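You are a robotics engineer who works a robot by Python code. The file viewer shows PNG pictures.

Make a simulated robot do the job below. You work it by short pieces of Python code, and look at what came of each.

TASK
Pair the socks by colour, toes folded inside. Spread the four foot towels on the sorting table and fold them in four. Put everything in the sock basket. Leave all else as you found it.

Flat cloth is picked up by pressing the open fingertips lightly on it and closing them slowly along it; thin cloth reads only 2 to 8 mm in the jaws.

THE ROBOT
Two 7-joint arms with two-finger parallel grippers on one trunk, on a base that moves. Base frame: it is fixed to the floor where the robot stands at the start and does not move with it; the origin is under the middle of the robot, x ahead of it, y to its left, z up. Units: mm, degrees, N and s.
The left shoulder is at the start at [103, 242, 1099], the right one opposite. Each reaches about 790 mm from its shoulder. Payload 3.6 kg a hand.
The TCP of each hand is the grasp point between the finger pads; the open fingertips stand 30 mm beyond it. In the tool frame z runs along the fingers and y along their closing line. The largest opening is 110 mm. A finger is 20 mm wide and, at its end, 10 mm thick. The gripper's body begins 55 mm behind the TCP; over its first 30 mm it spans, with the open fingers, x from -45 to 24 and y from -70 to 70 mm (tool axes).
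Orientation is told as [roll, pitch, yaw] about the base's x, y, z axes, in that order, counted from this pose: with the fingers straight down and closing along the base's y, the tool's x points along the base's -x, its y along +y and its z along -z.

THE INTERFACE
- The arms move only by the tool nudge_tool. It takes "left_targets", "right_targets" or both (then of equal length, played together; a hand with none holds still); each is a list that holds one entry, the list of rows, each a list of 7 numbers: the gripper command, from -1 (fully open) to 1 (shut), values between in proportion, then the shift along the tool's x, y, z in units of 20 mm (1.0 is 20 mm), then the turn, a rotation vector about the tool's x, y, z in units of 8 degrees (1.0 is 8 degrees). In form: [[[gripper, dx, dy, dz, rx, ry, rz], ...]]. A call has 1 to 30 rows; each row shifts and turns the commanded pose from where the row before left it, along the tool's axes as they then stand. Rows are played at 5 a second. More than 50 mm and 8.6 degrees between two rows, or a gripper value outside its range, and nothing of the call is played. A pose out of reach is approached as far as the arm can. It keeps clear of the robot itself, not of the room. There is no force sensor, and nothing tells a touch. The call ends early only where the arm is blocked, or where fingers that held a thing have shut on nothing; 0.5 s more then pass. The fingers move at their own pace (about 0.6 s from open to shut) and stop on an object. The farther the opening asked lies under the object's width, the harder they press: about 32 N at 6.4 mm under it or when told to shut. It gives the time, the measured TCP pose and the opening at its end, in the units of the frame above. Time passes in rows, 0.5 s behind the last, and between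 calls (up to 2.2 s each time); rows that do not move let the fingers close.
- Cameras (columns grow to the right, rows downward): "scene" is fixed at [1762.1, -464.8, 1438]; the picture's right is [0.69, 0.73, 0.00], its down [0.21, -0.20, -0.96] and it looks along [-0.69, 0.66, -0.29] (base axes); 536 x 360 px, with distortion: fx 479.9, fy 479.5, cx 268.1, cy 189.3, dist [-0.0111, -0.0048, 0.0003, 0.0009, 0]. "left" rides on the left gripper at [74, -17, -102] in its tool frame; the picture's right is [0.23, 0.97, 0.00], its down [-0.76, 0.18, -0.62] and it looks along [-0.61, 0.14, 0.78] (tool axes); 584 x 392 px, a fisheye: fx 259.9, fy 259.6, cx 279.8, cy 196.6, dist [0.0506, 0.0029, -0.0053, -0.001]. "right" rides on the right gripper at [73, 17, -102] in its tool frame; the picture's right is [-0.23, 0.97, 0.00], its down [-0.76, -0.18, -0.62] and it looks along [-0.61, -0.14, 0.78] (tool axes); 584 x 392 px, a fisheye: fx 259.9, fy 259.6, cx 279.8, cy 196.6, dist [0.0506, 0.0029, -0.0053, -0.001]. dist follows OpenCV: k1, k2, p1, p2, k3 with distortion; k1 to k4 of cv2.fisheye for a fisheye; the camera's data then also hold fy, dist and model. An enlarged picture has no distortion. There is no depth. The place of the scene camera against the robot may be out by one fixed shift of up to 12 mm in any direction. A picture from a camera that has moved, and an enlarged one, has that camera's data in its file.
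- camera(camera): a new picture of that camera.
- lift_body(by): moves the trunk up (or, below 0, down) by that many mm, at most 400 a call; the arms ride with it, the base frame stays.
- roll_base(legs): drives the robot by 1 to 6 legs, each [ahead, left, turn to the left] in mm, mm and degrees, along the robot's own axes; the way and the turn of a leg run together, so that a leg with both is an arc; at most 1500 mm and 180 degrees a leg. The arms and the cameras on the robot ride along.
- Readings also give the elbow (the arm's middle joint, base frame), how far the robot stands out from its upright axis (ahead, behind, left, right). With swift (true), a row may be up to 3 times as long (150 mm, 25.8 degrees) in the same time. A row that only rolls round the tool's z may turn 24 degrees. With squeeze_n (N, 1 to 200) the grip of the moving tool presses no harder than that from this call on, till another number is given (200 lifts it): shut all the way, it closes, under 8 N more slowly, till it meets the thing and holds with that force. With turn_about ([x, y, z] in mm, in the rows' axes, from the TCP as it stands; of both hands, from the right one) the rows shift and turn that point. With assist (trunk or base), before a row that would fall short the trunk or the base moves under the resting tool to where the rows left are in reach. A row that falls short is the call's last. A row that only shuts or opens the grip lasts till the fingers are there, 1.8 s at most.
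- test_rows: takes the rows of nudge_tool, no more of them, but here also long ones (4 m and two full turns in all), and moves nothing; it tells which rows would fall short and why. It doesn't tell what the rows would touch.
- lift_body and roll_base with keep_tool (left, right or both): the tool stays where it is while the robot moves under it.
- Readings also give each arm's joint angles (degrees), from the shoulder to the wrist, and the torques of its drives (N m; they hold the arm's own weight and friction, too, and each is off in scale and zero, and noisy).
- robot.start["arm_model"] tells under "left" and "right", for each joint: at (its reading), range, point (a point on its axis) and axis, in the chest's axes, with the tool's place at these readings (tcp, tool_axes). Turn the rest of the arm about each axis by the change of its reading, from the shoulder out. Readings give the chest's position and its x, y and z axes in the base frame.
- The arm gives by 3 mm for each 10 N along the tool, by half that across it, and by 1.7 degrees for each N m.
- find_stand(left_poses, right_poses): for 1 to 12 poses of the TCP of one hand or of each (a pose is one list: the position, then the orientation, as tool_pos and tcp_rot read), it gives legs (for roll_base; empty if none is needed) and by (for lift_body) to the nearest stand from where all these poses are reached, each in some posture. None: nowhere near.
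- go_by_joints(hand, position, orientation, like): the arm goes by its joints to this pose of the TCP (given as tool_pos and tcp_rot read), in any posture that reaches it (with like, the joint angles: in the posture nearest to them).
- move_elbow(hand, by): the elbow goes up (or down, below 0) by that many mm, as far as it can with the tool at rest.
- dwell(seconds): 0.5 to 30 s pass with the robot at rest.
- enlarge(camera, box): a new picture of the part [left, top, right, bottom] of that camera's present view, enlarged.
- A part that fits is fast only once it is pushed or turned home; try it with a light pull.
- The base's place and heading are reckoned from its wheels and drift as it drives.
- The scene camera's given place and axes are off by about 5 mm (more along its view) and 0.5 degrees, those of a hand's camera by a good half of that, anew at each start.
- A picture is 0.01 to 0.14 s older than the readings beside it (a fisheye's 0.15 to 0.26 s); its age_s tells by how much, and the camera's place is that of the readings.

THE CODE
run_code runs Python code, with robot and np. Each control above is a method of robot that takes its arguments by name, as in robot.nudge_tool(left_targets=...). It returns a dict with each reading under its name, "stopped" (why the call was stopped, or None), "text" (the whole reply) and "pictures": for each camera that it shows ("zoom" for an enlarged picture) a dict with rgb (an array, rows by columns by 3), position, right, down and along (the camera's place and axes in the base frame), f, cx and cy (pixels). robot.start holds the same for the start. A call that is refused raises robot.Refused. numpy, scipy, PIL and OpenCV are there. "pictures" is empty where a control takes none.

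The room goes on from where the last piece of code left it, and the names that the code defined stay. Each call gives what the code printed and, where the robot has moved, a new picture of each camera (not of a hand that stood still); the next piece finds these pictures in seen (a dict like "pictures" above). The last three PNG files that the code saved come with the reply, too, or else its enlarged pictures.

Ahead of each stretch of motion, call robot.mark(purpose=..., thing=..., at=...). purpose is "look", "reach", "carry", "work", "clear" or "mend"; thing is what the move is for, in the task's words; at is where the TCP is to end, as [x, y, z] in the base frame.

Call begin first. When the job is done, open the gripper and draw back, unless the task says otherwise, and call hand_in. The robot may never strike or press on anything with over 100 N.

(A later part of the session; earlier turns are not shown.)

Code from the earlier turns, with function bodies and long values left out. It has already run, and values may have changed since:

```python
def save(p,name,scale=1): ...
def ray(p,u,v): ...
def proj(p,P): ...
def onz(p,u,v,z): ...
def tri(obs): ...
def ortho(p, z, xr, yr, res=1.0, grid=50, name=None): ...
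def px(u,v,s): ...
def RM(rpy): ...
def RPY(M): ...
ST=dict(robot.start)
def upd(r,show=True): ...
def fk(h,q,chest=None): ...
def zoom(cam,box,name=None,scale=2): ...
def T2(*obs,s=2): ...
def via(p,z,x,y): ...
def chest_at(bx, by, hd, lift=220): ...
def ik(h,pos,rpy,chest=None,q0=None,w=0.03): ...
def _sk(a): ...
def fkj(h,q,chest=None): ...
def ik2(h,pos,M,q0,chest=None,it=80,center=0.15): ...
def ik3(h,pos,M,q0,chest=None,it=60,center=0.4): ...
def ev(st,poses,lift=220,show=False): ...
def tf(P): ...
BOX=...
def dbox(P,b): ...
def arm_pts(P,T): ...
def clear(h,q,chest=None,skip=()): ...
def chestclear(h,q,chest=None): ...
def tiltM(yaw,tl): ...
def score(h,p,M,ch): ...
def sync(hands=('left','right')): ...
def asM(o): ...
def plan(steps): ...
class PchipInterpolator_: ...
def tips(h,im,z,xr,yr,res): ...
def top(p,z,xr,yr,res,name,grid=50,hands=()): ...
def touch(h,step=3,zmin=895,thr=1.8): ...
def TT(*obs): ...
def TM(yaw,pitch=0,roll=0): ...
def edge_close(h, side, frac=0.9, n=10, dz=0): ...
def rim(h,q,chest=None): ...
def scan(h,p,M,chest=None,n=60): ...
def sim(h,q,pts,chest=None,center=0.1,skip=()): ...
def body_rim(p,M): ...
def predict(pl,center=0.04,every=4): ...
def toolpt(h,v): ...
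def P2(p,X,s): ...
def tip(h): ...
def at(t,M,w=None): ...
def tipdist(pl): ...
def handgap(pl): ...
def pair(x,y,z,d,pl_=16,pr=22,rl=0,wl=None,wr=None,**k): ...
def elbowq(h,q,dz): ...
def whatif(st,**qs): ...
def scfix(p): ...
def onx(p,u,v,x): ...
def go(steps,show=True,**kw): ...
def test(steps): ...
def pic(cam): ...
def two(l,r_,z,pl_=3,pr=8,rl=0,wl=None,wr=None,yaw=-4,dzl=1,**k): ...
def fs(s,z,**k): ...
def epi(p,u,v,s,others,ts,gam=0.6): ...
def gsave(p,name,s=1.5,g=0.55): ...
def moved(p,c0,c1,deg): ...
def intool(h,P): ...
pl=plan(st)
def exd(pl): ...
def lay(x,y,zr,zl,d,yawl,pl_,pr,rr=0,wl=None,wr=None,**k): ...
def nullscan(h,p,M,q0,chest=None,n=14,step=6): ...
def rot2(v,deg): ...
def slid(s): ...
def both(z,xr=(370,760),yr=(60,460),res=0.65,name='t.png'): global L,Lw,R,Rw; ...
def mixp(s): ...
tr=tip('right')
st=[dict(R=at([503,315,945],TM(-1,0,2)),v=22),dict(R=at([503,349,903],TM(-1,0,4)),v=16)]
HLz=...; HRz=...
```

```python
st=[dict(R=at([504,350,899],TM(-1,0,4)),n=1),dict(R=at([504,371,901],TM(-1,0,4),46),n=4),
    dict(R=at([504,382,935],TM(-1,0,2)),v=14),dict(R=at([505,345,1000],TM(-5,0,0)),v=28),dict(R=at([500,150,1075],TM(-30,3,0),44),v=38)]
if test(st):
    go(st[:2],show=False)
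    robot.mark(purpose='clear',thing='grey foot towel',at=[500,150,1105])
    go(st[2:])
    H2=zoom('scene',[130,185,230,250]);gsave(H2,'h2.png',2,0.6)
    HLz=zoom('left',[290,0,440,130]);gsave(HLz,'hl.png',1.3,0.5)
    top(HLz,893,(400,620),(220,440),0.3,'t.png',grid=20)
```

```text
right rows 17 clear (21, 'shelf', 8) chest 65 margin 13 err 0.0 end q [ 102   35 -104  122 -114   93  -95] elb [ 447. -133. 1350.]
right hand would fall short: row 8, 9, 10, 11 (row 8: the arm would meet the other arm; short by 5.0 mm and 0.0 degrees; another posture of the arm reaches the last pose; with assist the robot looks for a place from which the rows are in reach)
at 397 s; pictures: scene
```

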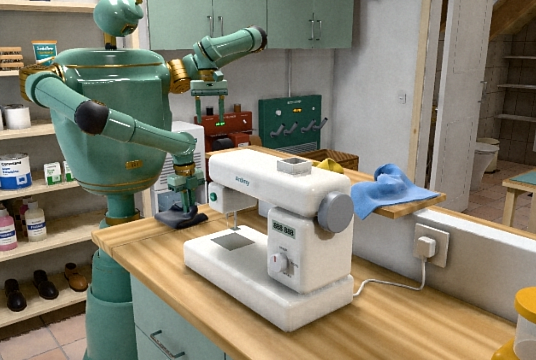

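```python
st=[dict(R=at([504,350,899],TM(-1,0,4)),n=1),dict(R=at([504,371,901],TM(-1,0,4),46),n=4),
    dict(R=at([504,374,930],TM(-1,0,7)),v=14),dict(R=at([505,320,962],TM(-5,0,7)),v=28),dict(R=at([500,130,1060],TM(-30,3,0),44),v=38)]
if test(st):
    go(st[:2],show=False)
    robot.mark(purpose='clear',thing='grey foot towel',at=[500,130,1090])
    go(st[2:])
    H2=zoom('scene',[130,185,230,250]);gsave(H2,'h2.png',2,0.6)
    HLz=zoom('left',[290,0,440,130]);gsave(HLz,'hl.png',1.3,0.5)
    top(HLz,893,(400,620),(220,440),0.3,'t.png',grid=20)
```

```text
right rows 17 clear (39, 'shelf', 7) chest 65 margin 15 err 0.0 end q [ 101   38 -107  123 -115   90  -96] elb [ 437. -148. 1347.]
every row is in reach
t 401.4 right [502.0, 131.0, 1091.6] [0.0, 3.4, -30.1] w 45.5 off [0.6 1.8 1.6] q [102, 38, -107, 123, -114, 89, -96] elb [ 437. -146. 1351.] clear [230, 'head']
at 401 s; pictures: scene, right, h2.png, hl.png, t.png
```

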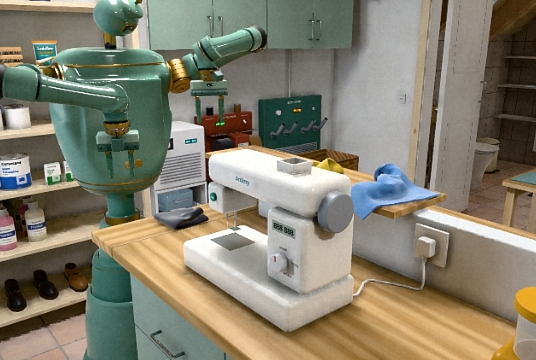

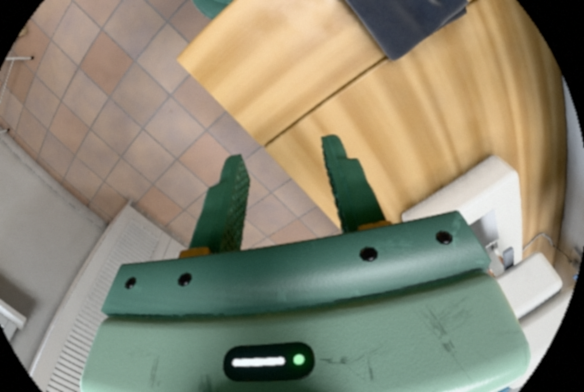

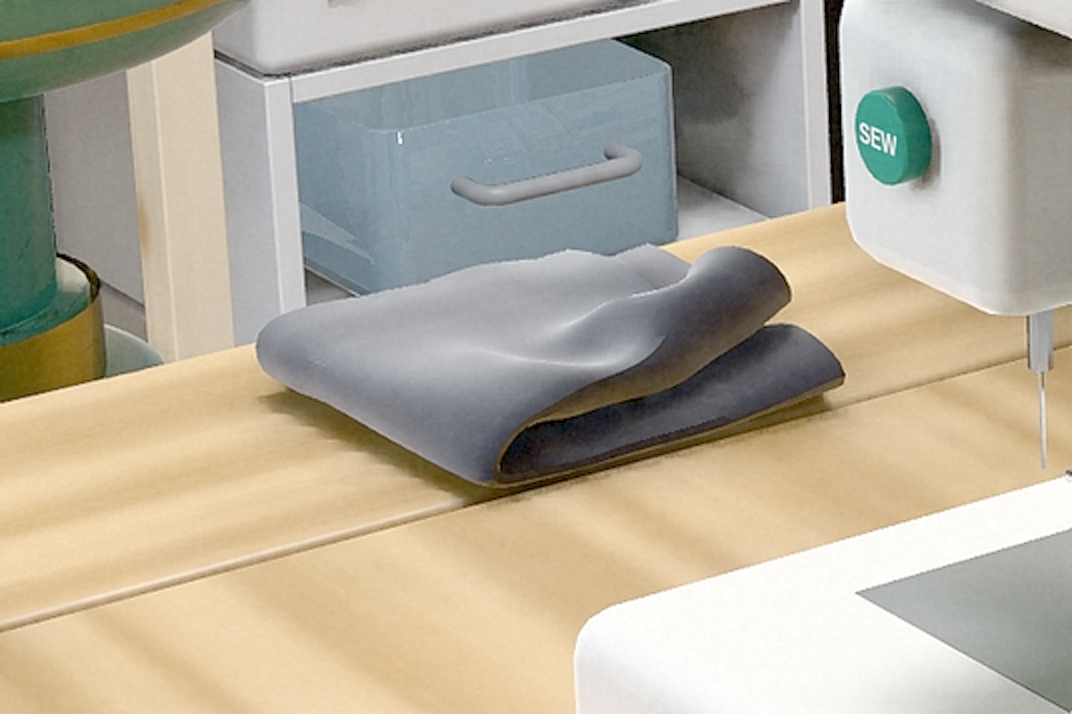

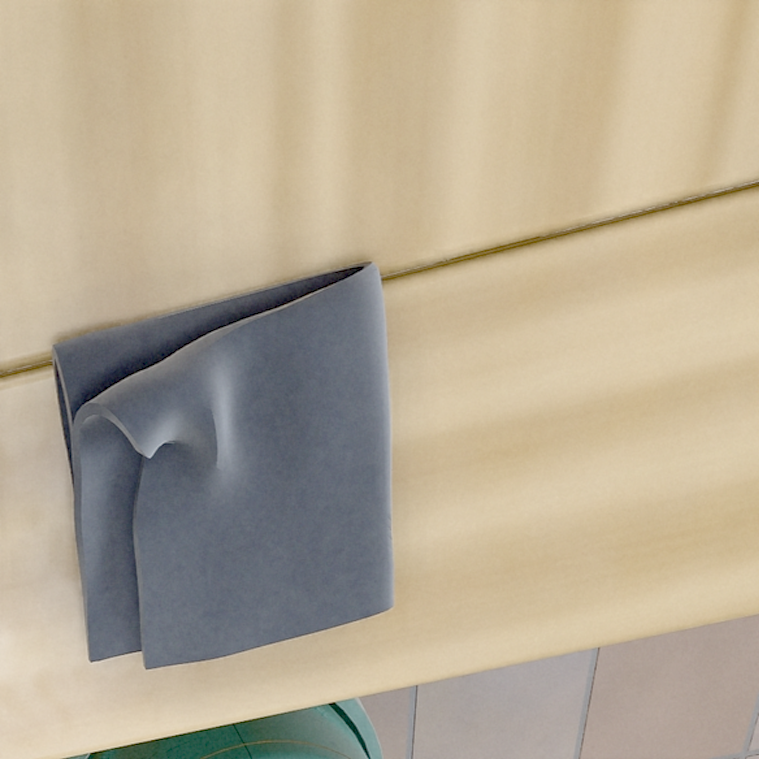

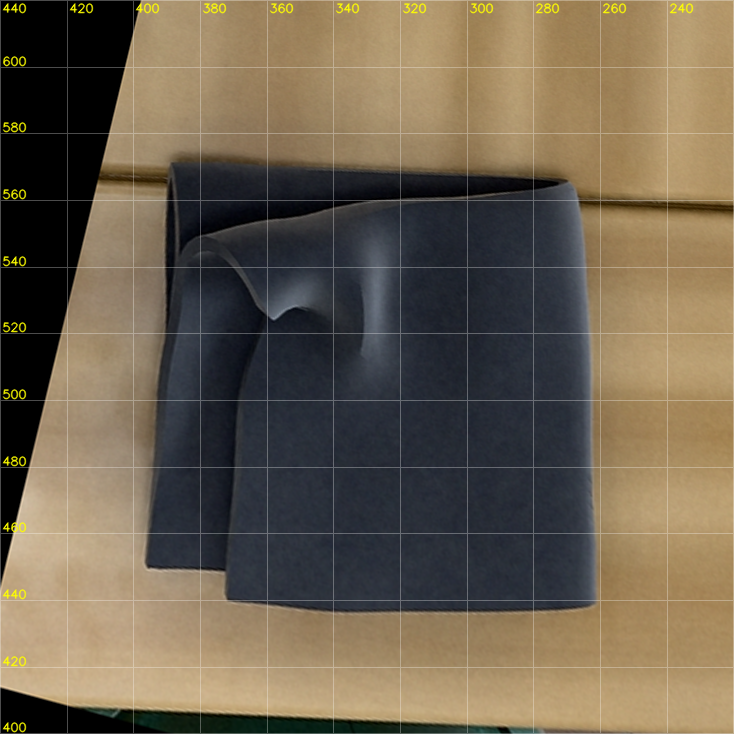

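```python
st=[dict(L=at([506,385,1090],TM(168,2,4),58),v=32),dict(L=at([500,374,950],TM(179,0,10),58),v=30)]
if test(st):
    robot.mark(purpose='reach',thing='folded grey foot towel',at=[498,378,914])
    go(st)
    HLz=zoom('left',[160,0,440,200]);gsave(HLz,'hl.png',1.5,0.5)
```

```text
left rows 9 clear (7, 'shelf', 8) chest 118 margin 15 err 0.0 end q [  92   37 -120  122 -127   64   75] elb [ 487.  670. 1297.]
every row is in reach
t 403.5 left [499.9, 381.7, 979.4] [9.7, 0.6, 178.7] w 58.9 off [-0.2  2.5 -0.1] q [93, 36, -121, 123, -127, 64, 76] elb [ 487.  670. 1301.] clear [5, 'shelf']
at 404 s; pictures: scene, left, hl.png
```

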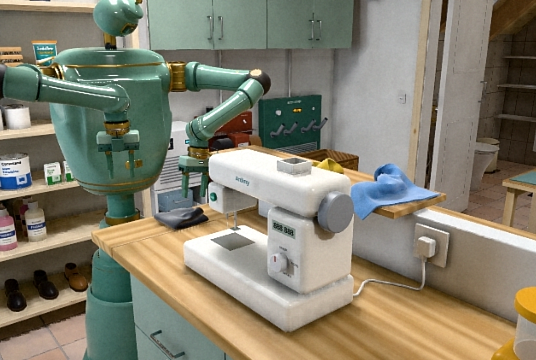

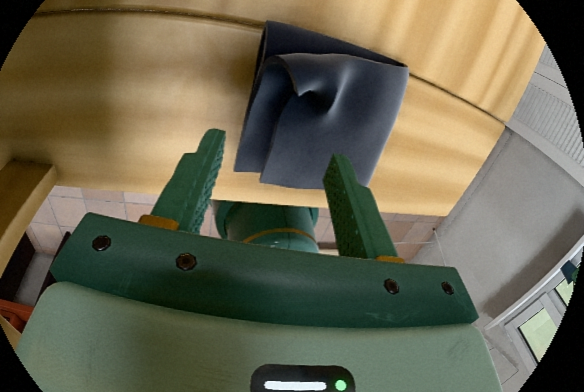

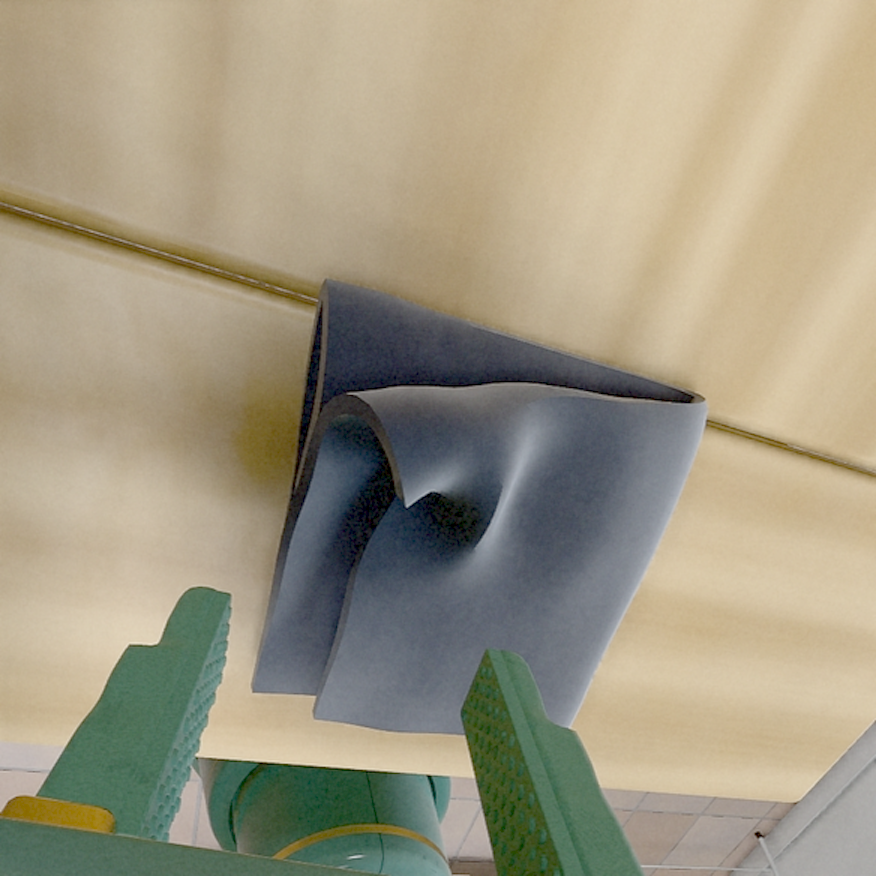

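```python
def clearpts(h,q,box='shelf'):
    P,T,_=fkj(h,q);pts,rad=arm_pts(P,T);d=dbox(pts,BOX[box])-rad
    return np.round(d[6:12].min()),np.round(d[12:24].min()),np.round(d[24:]).tolist()
q=np.array(ST['left_joint angles']);print(clearpts('left',q))
for dz in (0,60):
  qq=elbowq('left',q,dz) if dz else q
  for y,z,r_ in [(368,930,8),(371,900,9),(372,884,9),(372,884,11),(348,884,14)]:
    M=TM(179,0,r_);qq,e,mg,P=ik3('left',at([498,y,z],M)[0],M,qq,center=0);print(dz,y,z,r_,clearpts('left',qq),round(mg),P[3].round())
top(HLz,888,(420,600),(250,430),0.25,'t.png',grid=20,hands=('left',))
Z=zoom('scene',[160,150,240,230],'z.png',2)
```

```text
(np.float64(125.0), np.float64(38.0), [40.0, 5.0, 87.0, 46.0, 44.0])
0 368 930 8 (np.float64(110.0), np.float64(43.0), [46.0, 18.0, 100.0, 58.0, 55.0]) 25 [ 495.  652. 1288.]
0 371 900 9 (np.float64(86.0), np.float64(29.0), [39.0, 29.0, 98.0, 60.0, 52.0]) 24 [ 492.  653. 1268.]
0 372 884 9 (np.float64(73.0), np.float64(16.0), [39.0, 40.0, 102.0, 67.0, 57.0]) 24 [ 491.  650. 1258.]
0 372 884 11 (np.float64(71.0), np.float64(11.0), [33.0, 39.0, 97.0, 64.0, 53.0]) 24 [ 487.  658. 1256.]
0 348 884 14 (np.float64(65.0), np.float64(16.0), [49.0, 54.0, 114.0, 80.0, 69.0]) 26 [ 489.  649. 1247.]
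60 368 930 8 (np.float64(150.0), np.float64(43.0), [46.0, 18.0, 100.0, 58.0, 55.0]) 10 [ 511.  612. 1343.]
60 371 900 9 (np.float64(122.0), np.float64(33.0), [39.0, 29.0, 98.0, 60.0, 52.0]) 9 [ 512.  613. 1319.]
60 372 884 9 (np.float64(108.0), np.float64(25.0), [39.0, 40.0, 102.0, 67.0, 57.0]) 9 [ 512.  610. 1306.]
60 372 884 11 (np.float64(106.0), np.float64(20.0), [33.0, 39.0, 97.0, 64.0, 53.0]) 9 [ 510.  619. 1304.]
60 348 884 14 (np.float64(99.0), np.float64(24.0), [49.0, 54.0, 114.0, 80.0, 69.0]) 11 [ 511.  612. 1295.]
at 404 s; pictures: t.png, z.png
```

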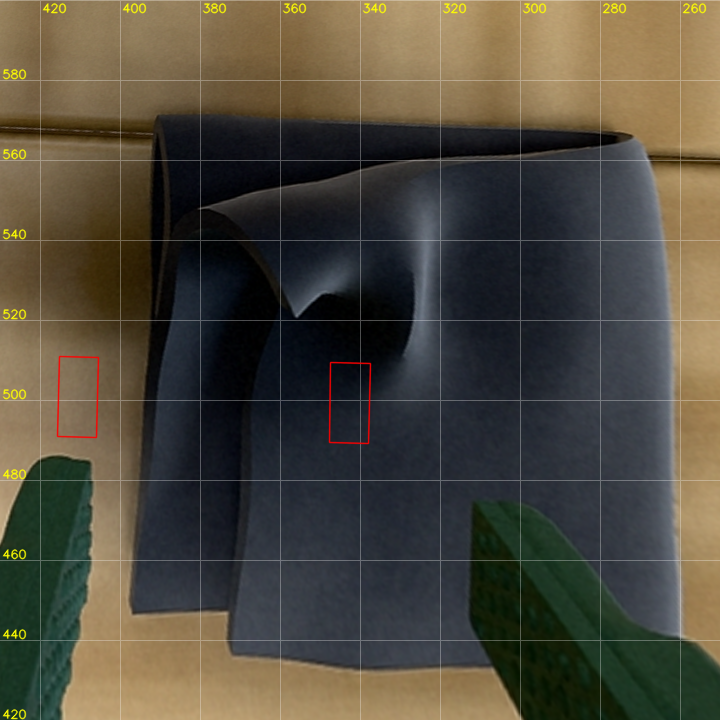

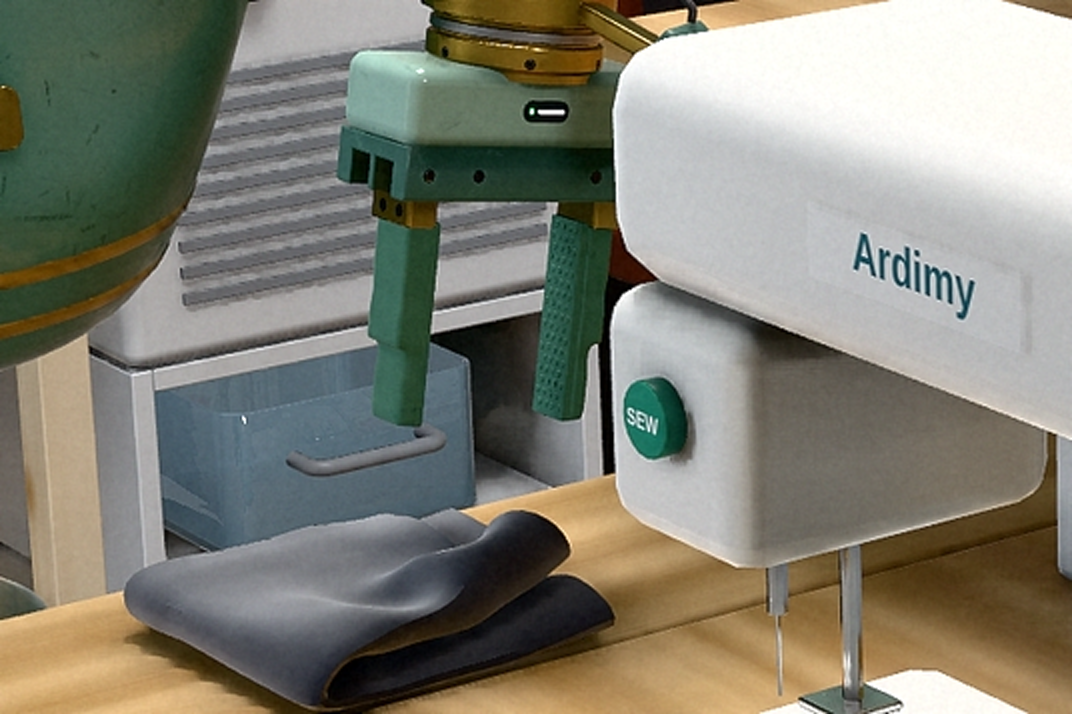

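```python
upd(robot.move_elbow(hand='left',by=50),False)
st=[dict(L=at([499,364,925],TM(179,0,8),62),v=16),dict(L=at([499,367,900],TM(179,0,9),62),v=14),dict(L=at([499,367,883],TM(179,0,10),62),v=9)]
def safe(st,mn=15):
    pl=plan(st);ok=True
    for h,o in pl.items():
        q=np.array(ST[h+'_joint angles'],float)
        for i,(p,M) in enumerate(zip(o['P'],o['M'])):
            q=ik3(h,p,M,q,it=10,center=0.02)[0]
            if i>1 and clear(h,q)[0]<mn: ok=False
    return test(st) and ok
if safe(st,12):
    go(st)
    go([dict(L=at([498.5,343,884],TM(179,0,14),0),n=10),dict(L=(None,None,0),n=1)])
    HLz=zoom('left',[160,0,440,240]);gsave(HLz,'hl.png',1.5,0.5)
    H2=zoom('scene',[130,185,230,250]);gsave(H2,'h2.png',2,0.6)
```

```text
left rows 6 clear (7, 'shelf', 0) chest 127 margin 13 err 0.0 end q [  92   26 -134  113 -127   48   87] elb [ 507.  623. 1290.]
every row is in reach
t 406.1 left [500.0, 374.6, 915.1] [10.0, 0.3, 178.9] w 61.9 off [0.9 2.4 2.6] q [89, 29, -130, 114, -129, 52, 84] elb [ 501.  636. 1279.] clear [20, 'shelf']
t 408.3 left [500.4, 352.8, 917.3] [14.0, 0.5, 178.5] w 10.6 off [1.8 2.5 4.2] q [87, 29, -127, 113, -130, 50, 84] elb [ 501.  634. 1271.] clear [24, 'shelf']
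at 408 s; pictures: scene, left, hl.png, h2.png
```

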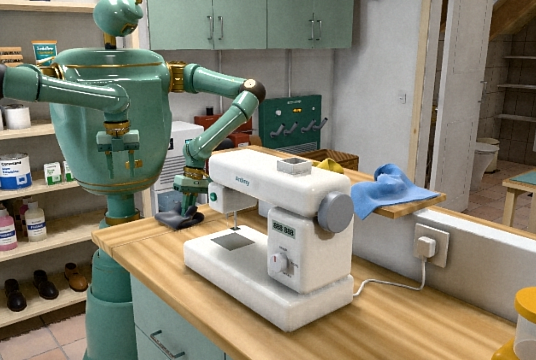

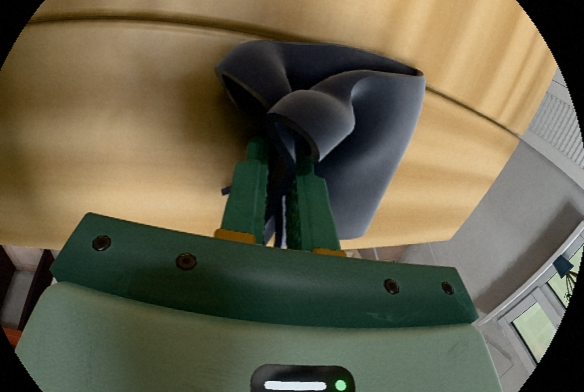

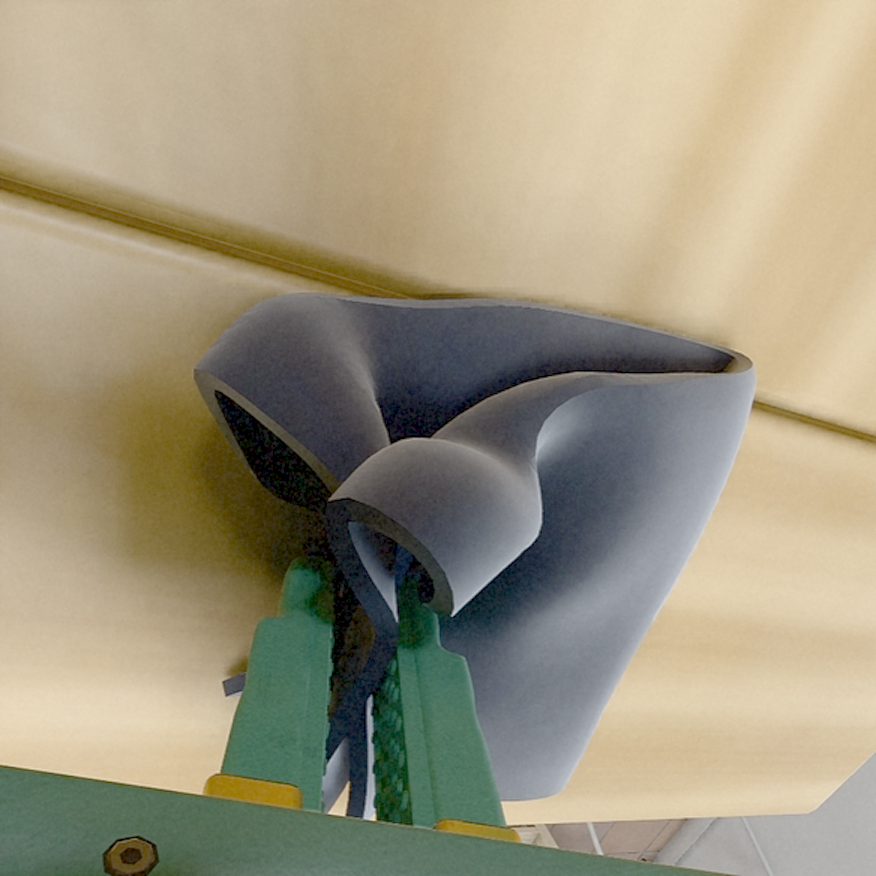

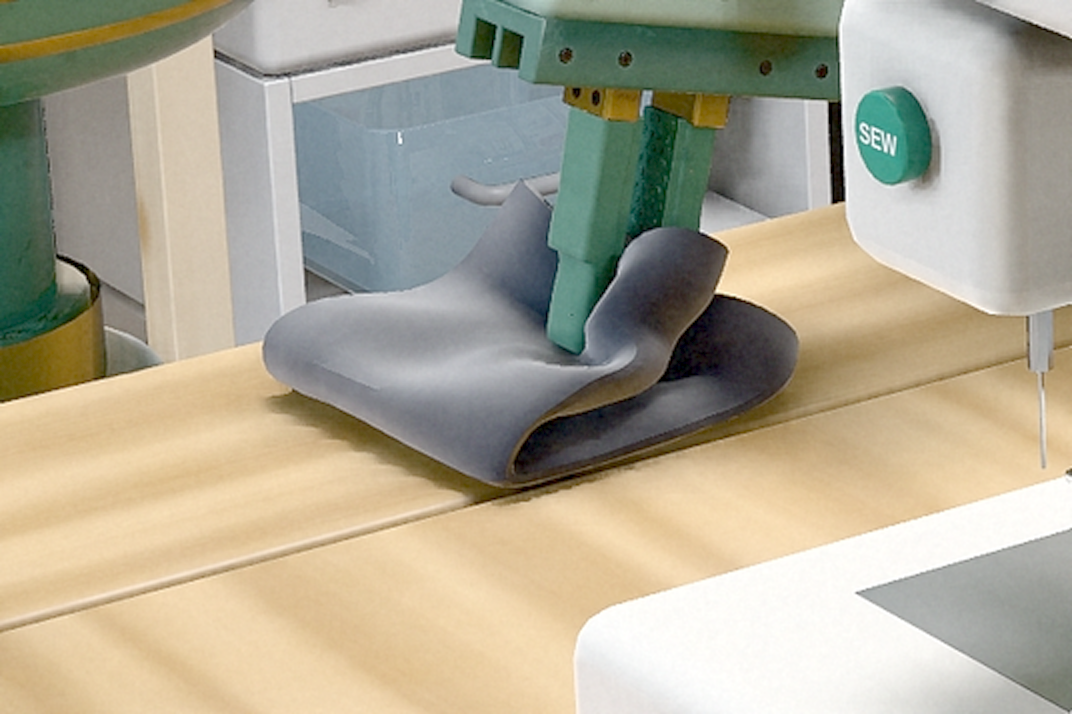

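```python
st=[dict(L=at([499,325,925],TM(179,0,14)),v=14)]
if safe(st):
    robot.mark(purpose='carry',thing='folded grey foot towel',at=[526,862,955])
    go(st)
    HLz=zoom('left',[160,0,440,240]);gsave(HLz,'hl.png',1.5,0.5)
    H2=zoom('scene',[130,175,230,250]);gsave(H2,'h2.png',2,0.6)
    HRz=zoom('right',[380,0,584,100]);gsave(HRz,'hr.png',1.3,0.5)
```

```text
left rows 4 clear (22, 'shelf', 0) chest 124 margin 20 err 0.0 end q [  91   27 -124  116 -126   54   84] elb [ 506.  625. 1290.]
every row is in reach
t 409.5 left [498.8, 334.4, 954.8] [13.6, 0.4, 179.0] w 9.7 off [-0.3  2.1  0.7] q [92, 27, -125, 117, -126, 54, 85] elb [ 508.  623. 1295.] clear [50, 'shelf']
at 410 s; pictures: scene, left, hl.png, h2.png, hr.png
```

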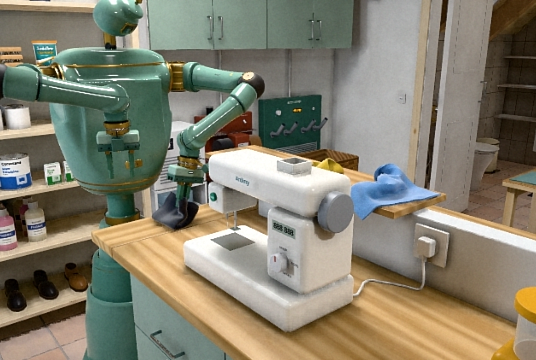

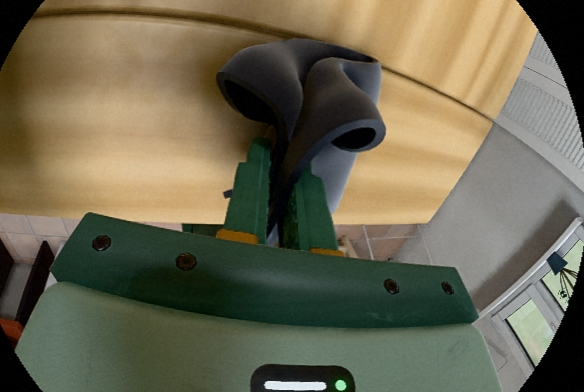

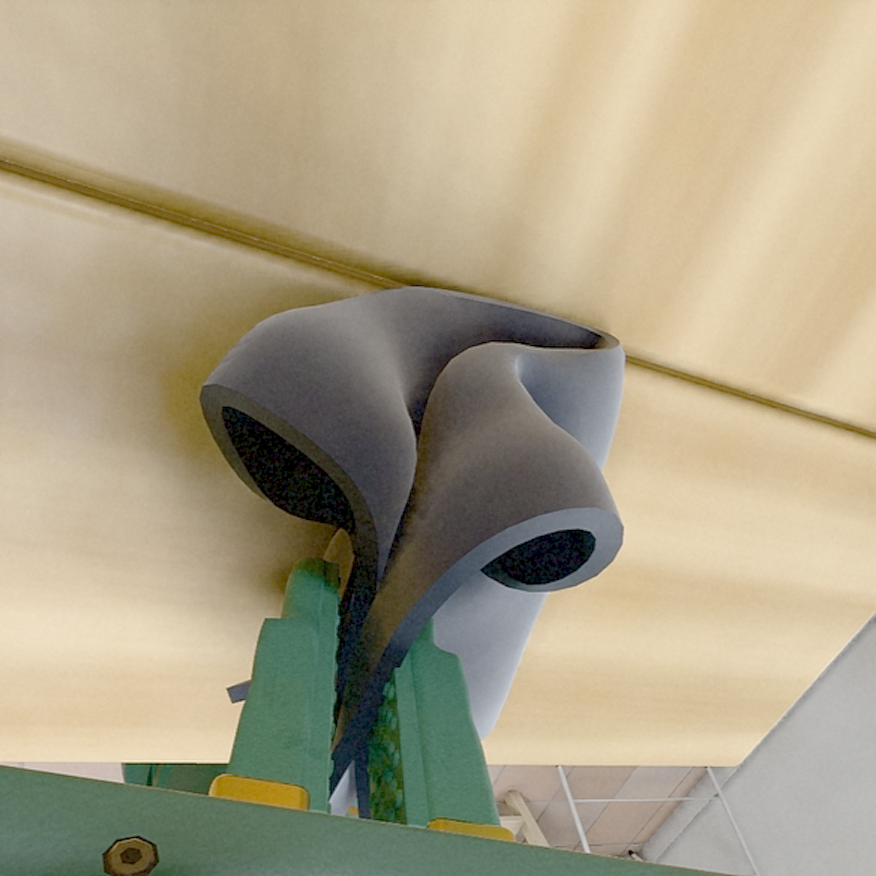

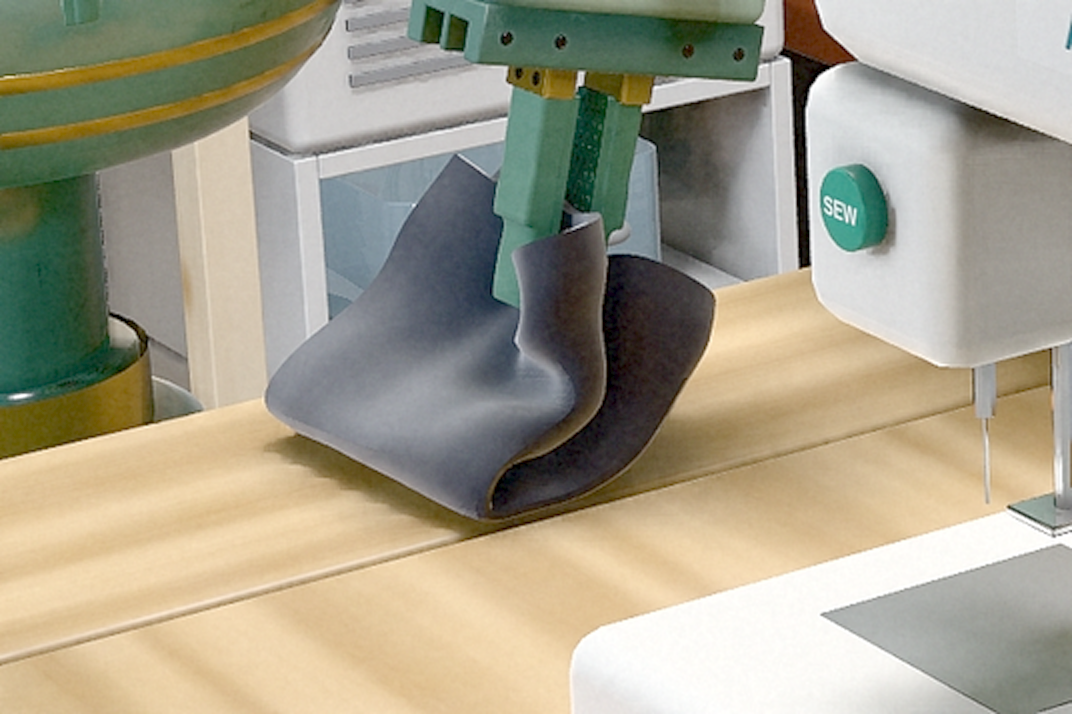

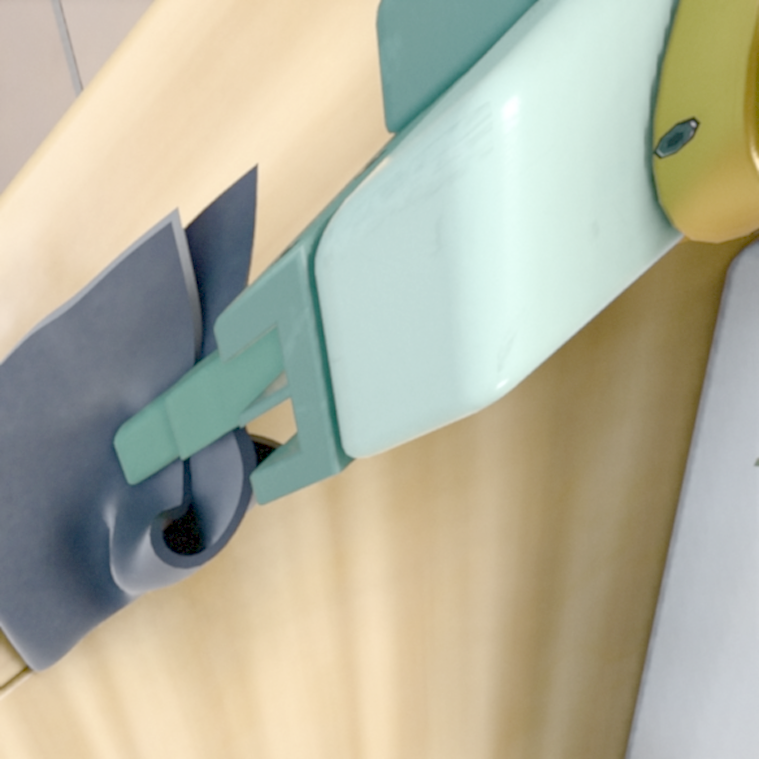

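```python
Mb=TM(177,6,15)
st=[dict(L=at([502,305,1030],TM(179,2,14)),v=26),dict(L=at([508,330,1150],Mb),v=32),dict(L=at([515,470,1208],Mb),v=34),dict(L=at([524,740,1205],Mb),v=36),dict(L=at([525,800,1130],Mb),v=28),dict(L=at([525,798,1055],Mb),v=22)]
if safe(st):
    go(st)
    HLz=zoom('left',[120,0,480,260]);gsave(HLz,'hl.png',1.5,0.7)
    print(rim('left',ST['left_joint angles']))
```

```text
left rows 30 clear (52, 'shelf', 0) chest 108 margin 12 err 0.0 end q [ 131  100 -131   95 -111   98  -35] elb [ 218.  831. 1285.]
every row is in reach
t 416.0 left [521.9, 808.0, 1085.5] [15.0, 6.2, 177.0] w 9.4 off [-0.5  2.1  1.7] q [122, 99, -123, 95, -109, 97, -34] elb [ 217.  832. 1291.] clear [102, 'shelf']
130.22213124815542
at 416 s; pictures: scene, left, hl.png
```

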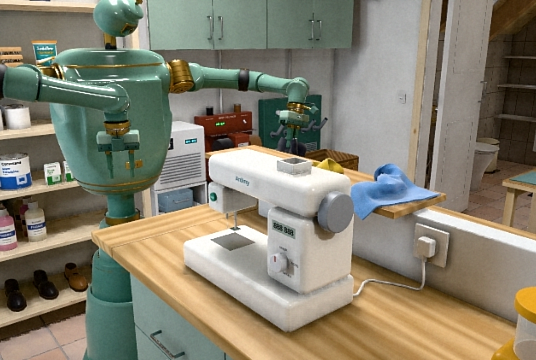

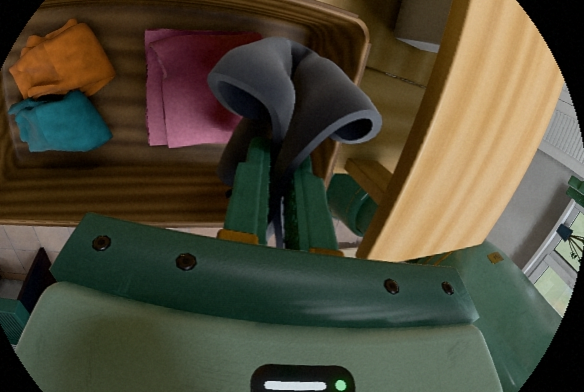

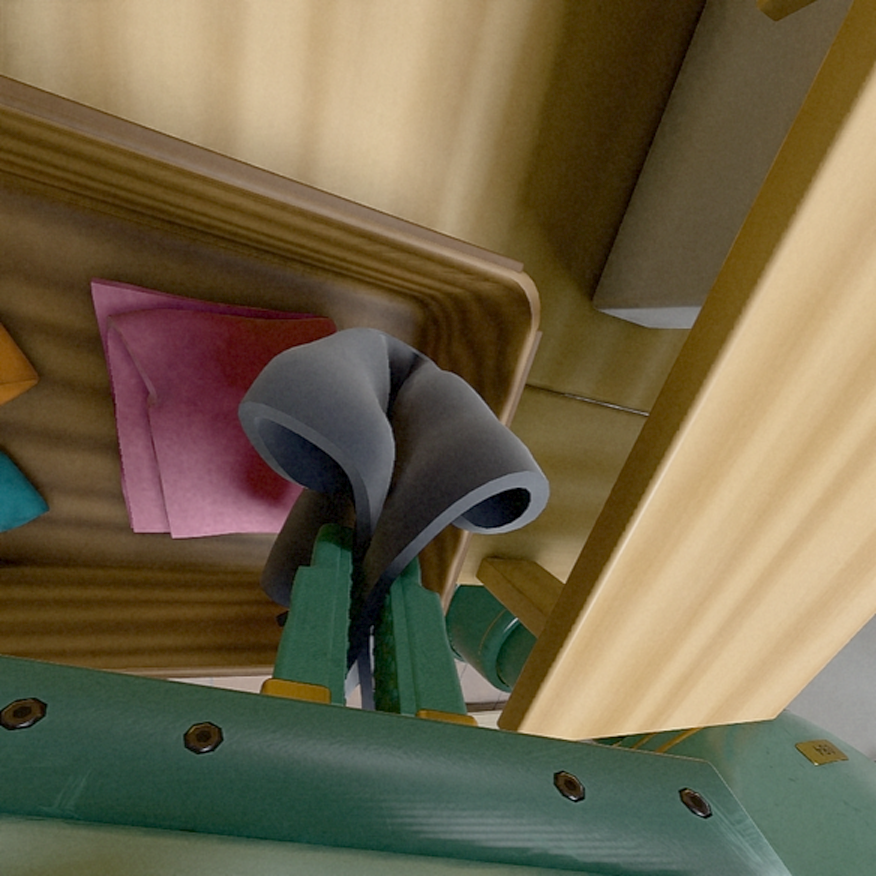

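```python
st=[dict(L=at([524,793,996],Mb),v=18),dict(L=at([524,811,974],Mb),v=14),dict(L=at([525,852,927],Mb),v=16),dict(L=at([526,858,918],Mb),v=8)]
pl=plan(st);print([round(body_rim(p,M)) for p,M in zip(pl['left']['P'],pl['left']['M'])])
if safe(st):
    go(st)
    HLz=zoom('left',[120,0,480,260]);gsave(HLz,'hl.png',1.5,0.7)
    top(HLz,915,(430,640),(720,940),0.3,'t.png',grid=20,hands=('left',))
```

```text
Traceback (most recent call last):
  File "code160", line 2, in <module>
    pl=plan(st);print([round(body_rim(p,M)) for p,M in zip(pl['left']['P'],pl['left']['M'])])
                       ~~~~~^^^^^^^^^^^^^^^
TypeError: type str doesn't define __round__ method
at 416 s; pictures: none, as the robot has not moved
```

```python
print(body_rim(pl['left']['P'][-1],pl['left']['M'][-1]))
if safe(st):
    go(st)
    HLz=zoom('left',[120,0,480,260]);gsave(HLz,'hl.png',1.5,0.7)
    top(HLz,915,(430,640),(720,940),0.3,'t.png',grid=20,hands=('left',))
```

```text
('near', 33, 'far', 76, 'left', 124, 'right', 134)
left rows 13 clear (57, 'shelf', 4) chest 239 margin 7 err 0.0 end q [  99   82 -138   69  -67   62  -50] elb [ 294.  822. 1302.]
every row is in reach
t 419.6 left [524.8, 868.1, 949.1] [14.8, 6.6, 177.0] w 9.4 off [1.4 2.2 2.3] q [87, 84, -123, 69, -72, 64, -50] elb [ 287.  824. 1296.] clear [105, 'basket']
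at 420 s; pictures: scene, left, hl.png, t.png
```

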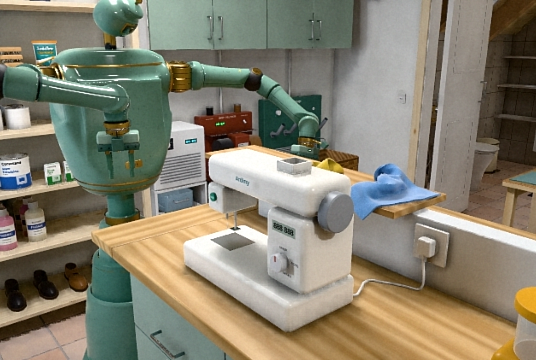

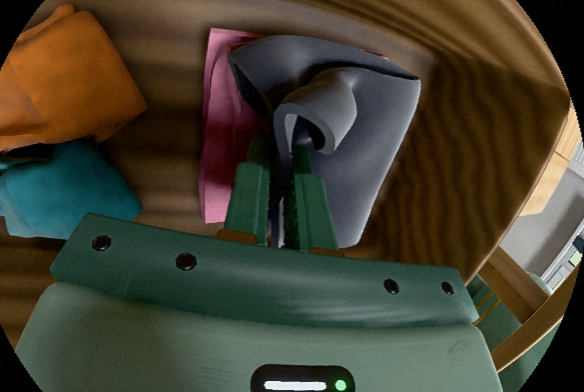

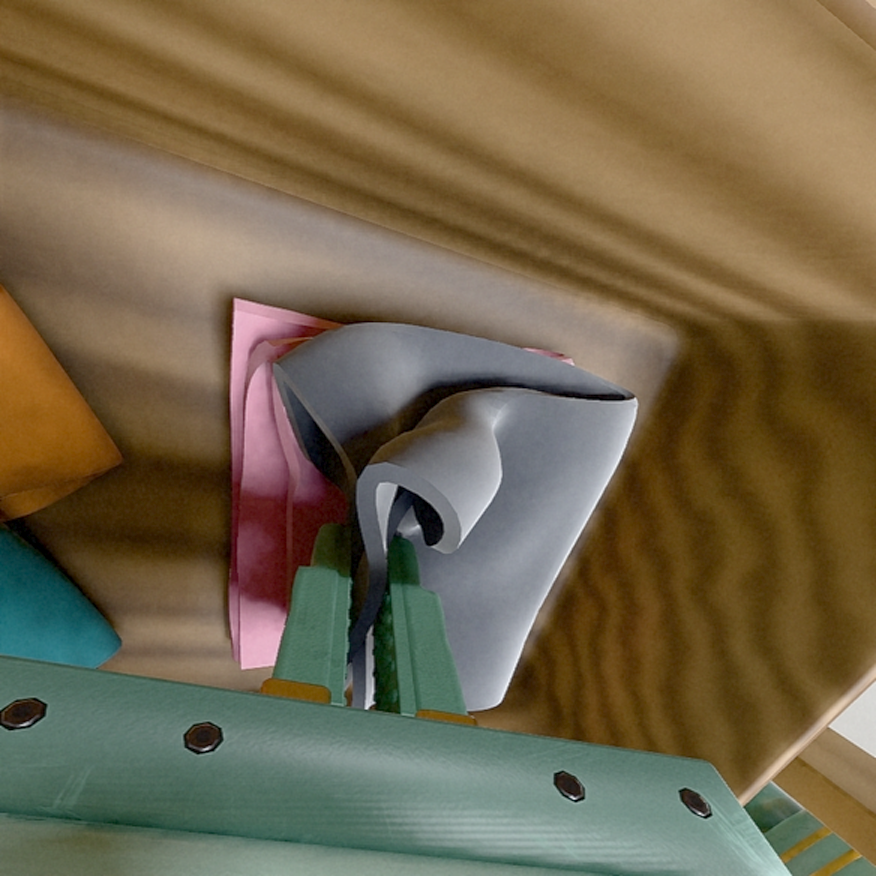

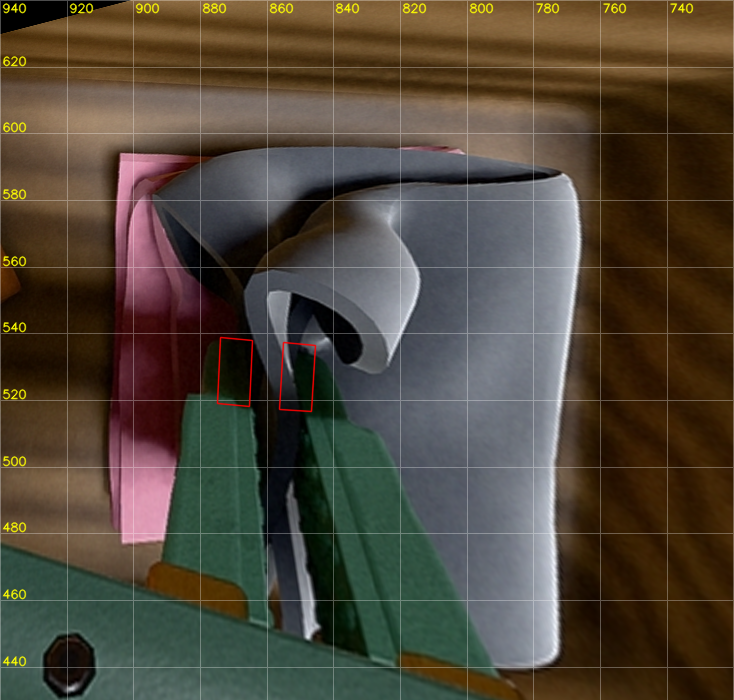

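```python
st=[dict(L=at([529,861,917],Mb),n=1),dict(L=at([530,886,919],TM(177,6,8),64),n=5),dict(L=at([532,902,950],TM(177,6,6)),v=12),dict(L=at([530,885,1010],TM(177,4,4)),v=24),dict(L=at([532,850,1150],TM(172,2,0),50),v=32)]
if safe(st):
    go(st[:2],show=False)
    robot.mark(purpose='clear',thing='folded grey foot towel',at=[532,850,1180])
    go(st[2:])
    HLz=zoom('left',[200,0,380,140]);gsave(HLz,'hl.png',1.5,0.7)
    top(HLz,925,(430,640),(720,940),0.3,'t.png',grid=20)
```

```text
left rows 17 clear (101, 'basket', 1) chest 240 margin 24 err 0.0 end q [ 108   94  -94   92 -132  122  -48] elb [ 240.  832. 1318.]
every row is in reach
t 424.0 left [530.5, 852.2, 1181.9] [-0.4, 2.4, 171.9] w 49.5 off [-0.5  2.1  1.9] q [103, 94, -89, 93, -132, 121, -48] elb [ 238.  832. 1320.] clear [188, 'shelf']
at 424 s; pictures: scene, left, hl.png, t.png
```

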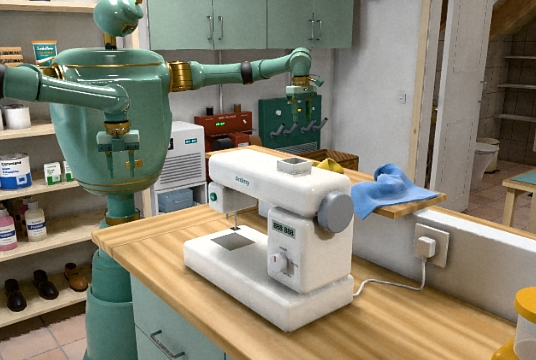

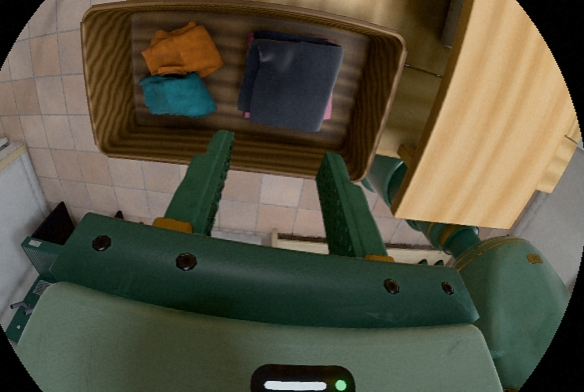

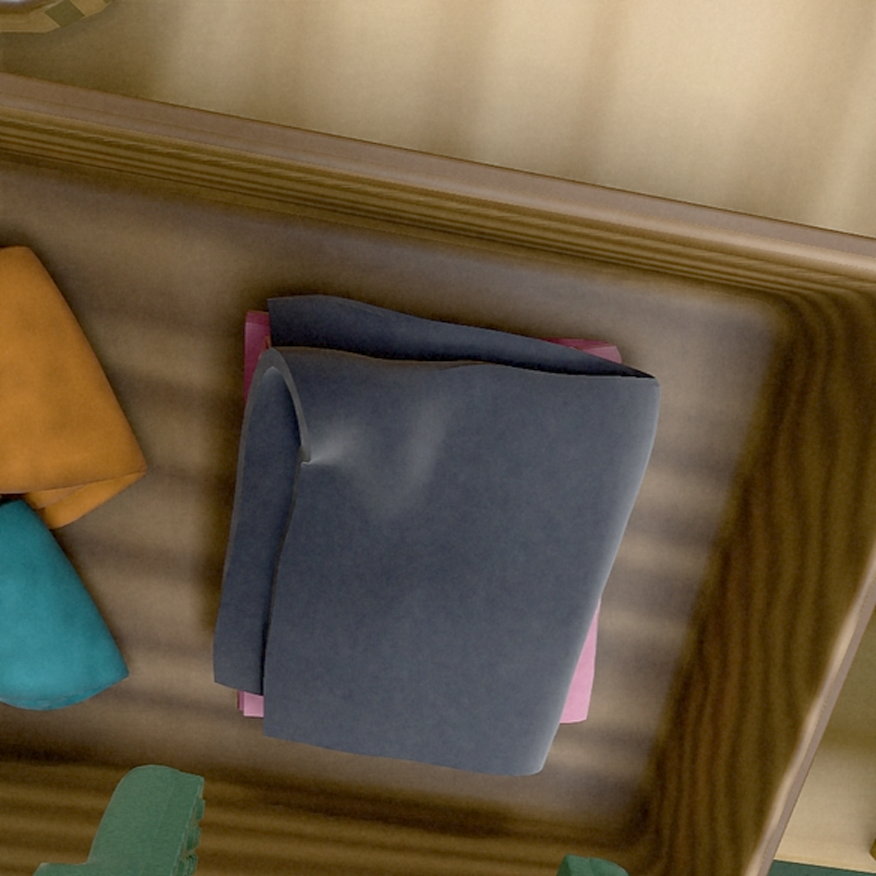

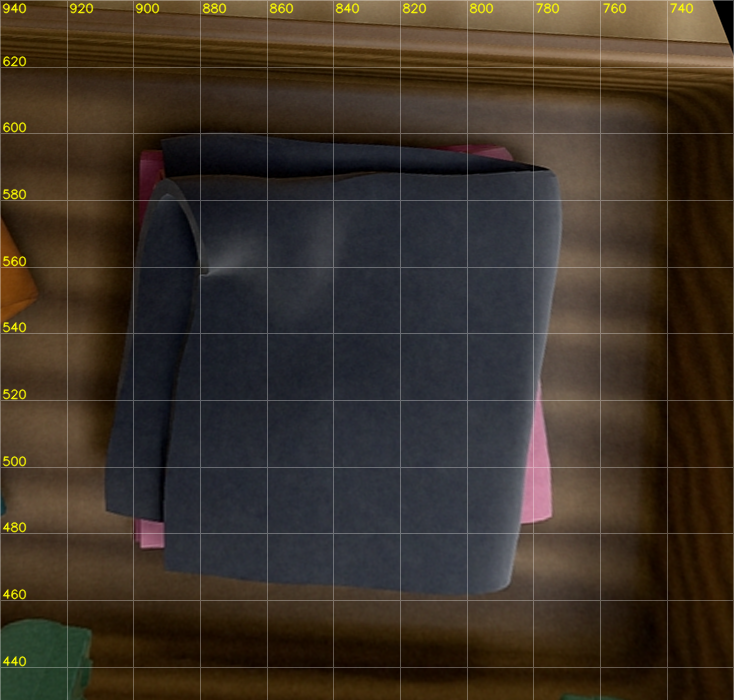

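```python
BOX['towels']=([410,425,1070],[830,645,1135])
st=[dict(L=at([650,730,1205],TM(175,16,0),46),v=36),dict(L=at([790,570,1205],TM(178,36,0),44),v=34)]
if safe(st):
    robot.mark(purpose='reach',thing='yellow foot towel',at=[860,560,1110])
    go(st)
    Y1=zoom('left',[130,0,400,140],'y1.png',1.6);Y1w=zoom('left',[0,0,584,20],'y1w.png',1.6)
    YS=zoom('scene',[290,140,450,230],'ys.png',2)
```

```text
left rows 12 clear (154, 'towels', 12) chest 222 margin 27 err 0.0 end q [  96   54  -82   93 -137   86   17] elb [ 432.  744. 1331.]
every row is in reach
t 427.2 left [771.3, 571.8, 1231.4] [-0.1, 36.4, 177.7] w 43.5 off [-1.1  1.2  2.1] q [99, 55, -86, 94, -134, 84, 18] elb [ 428.  747. 1341.] clear [157, 'towels']
at 427 s; pictures: scene, left, y1.png, y1w.png, ys.png
```

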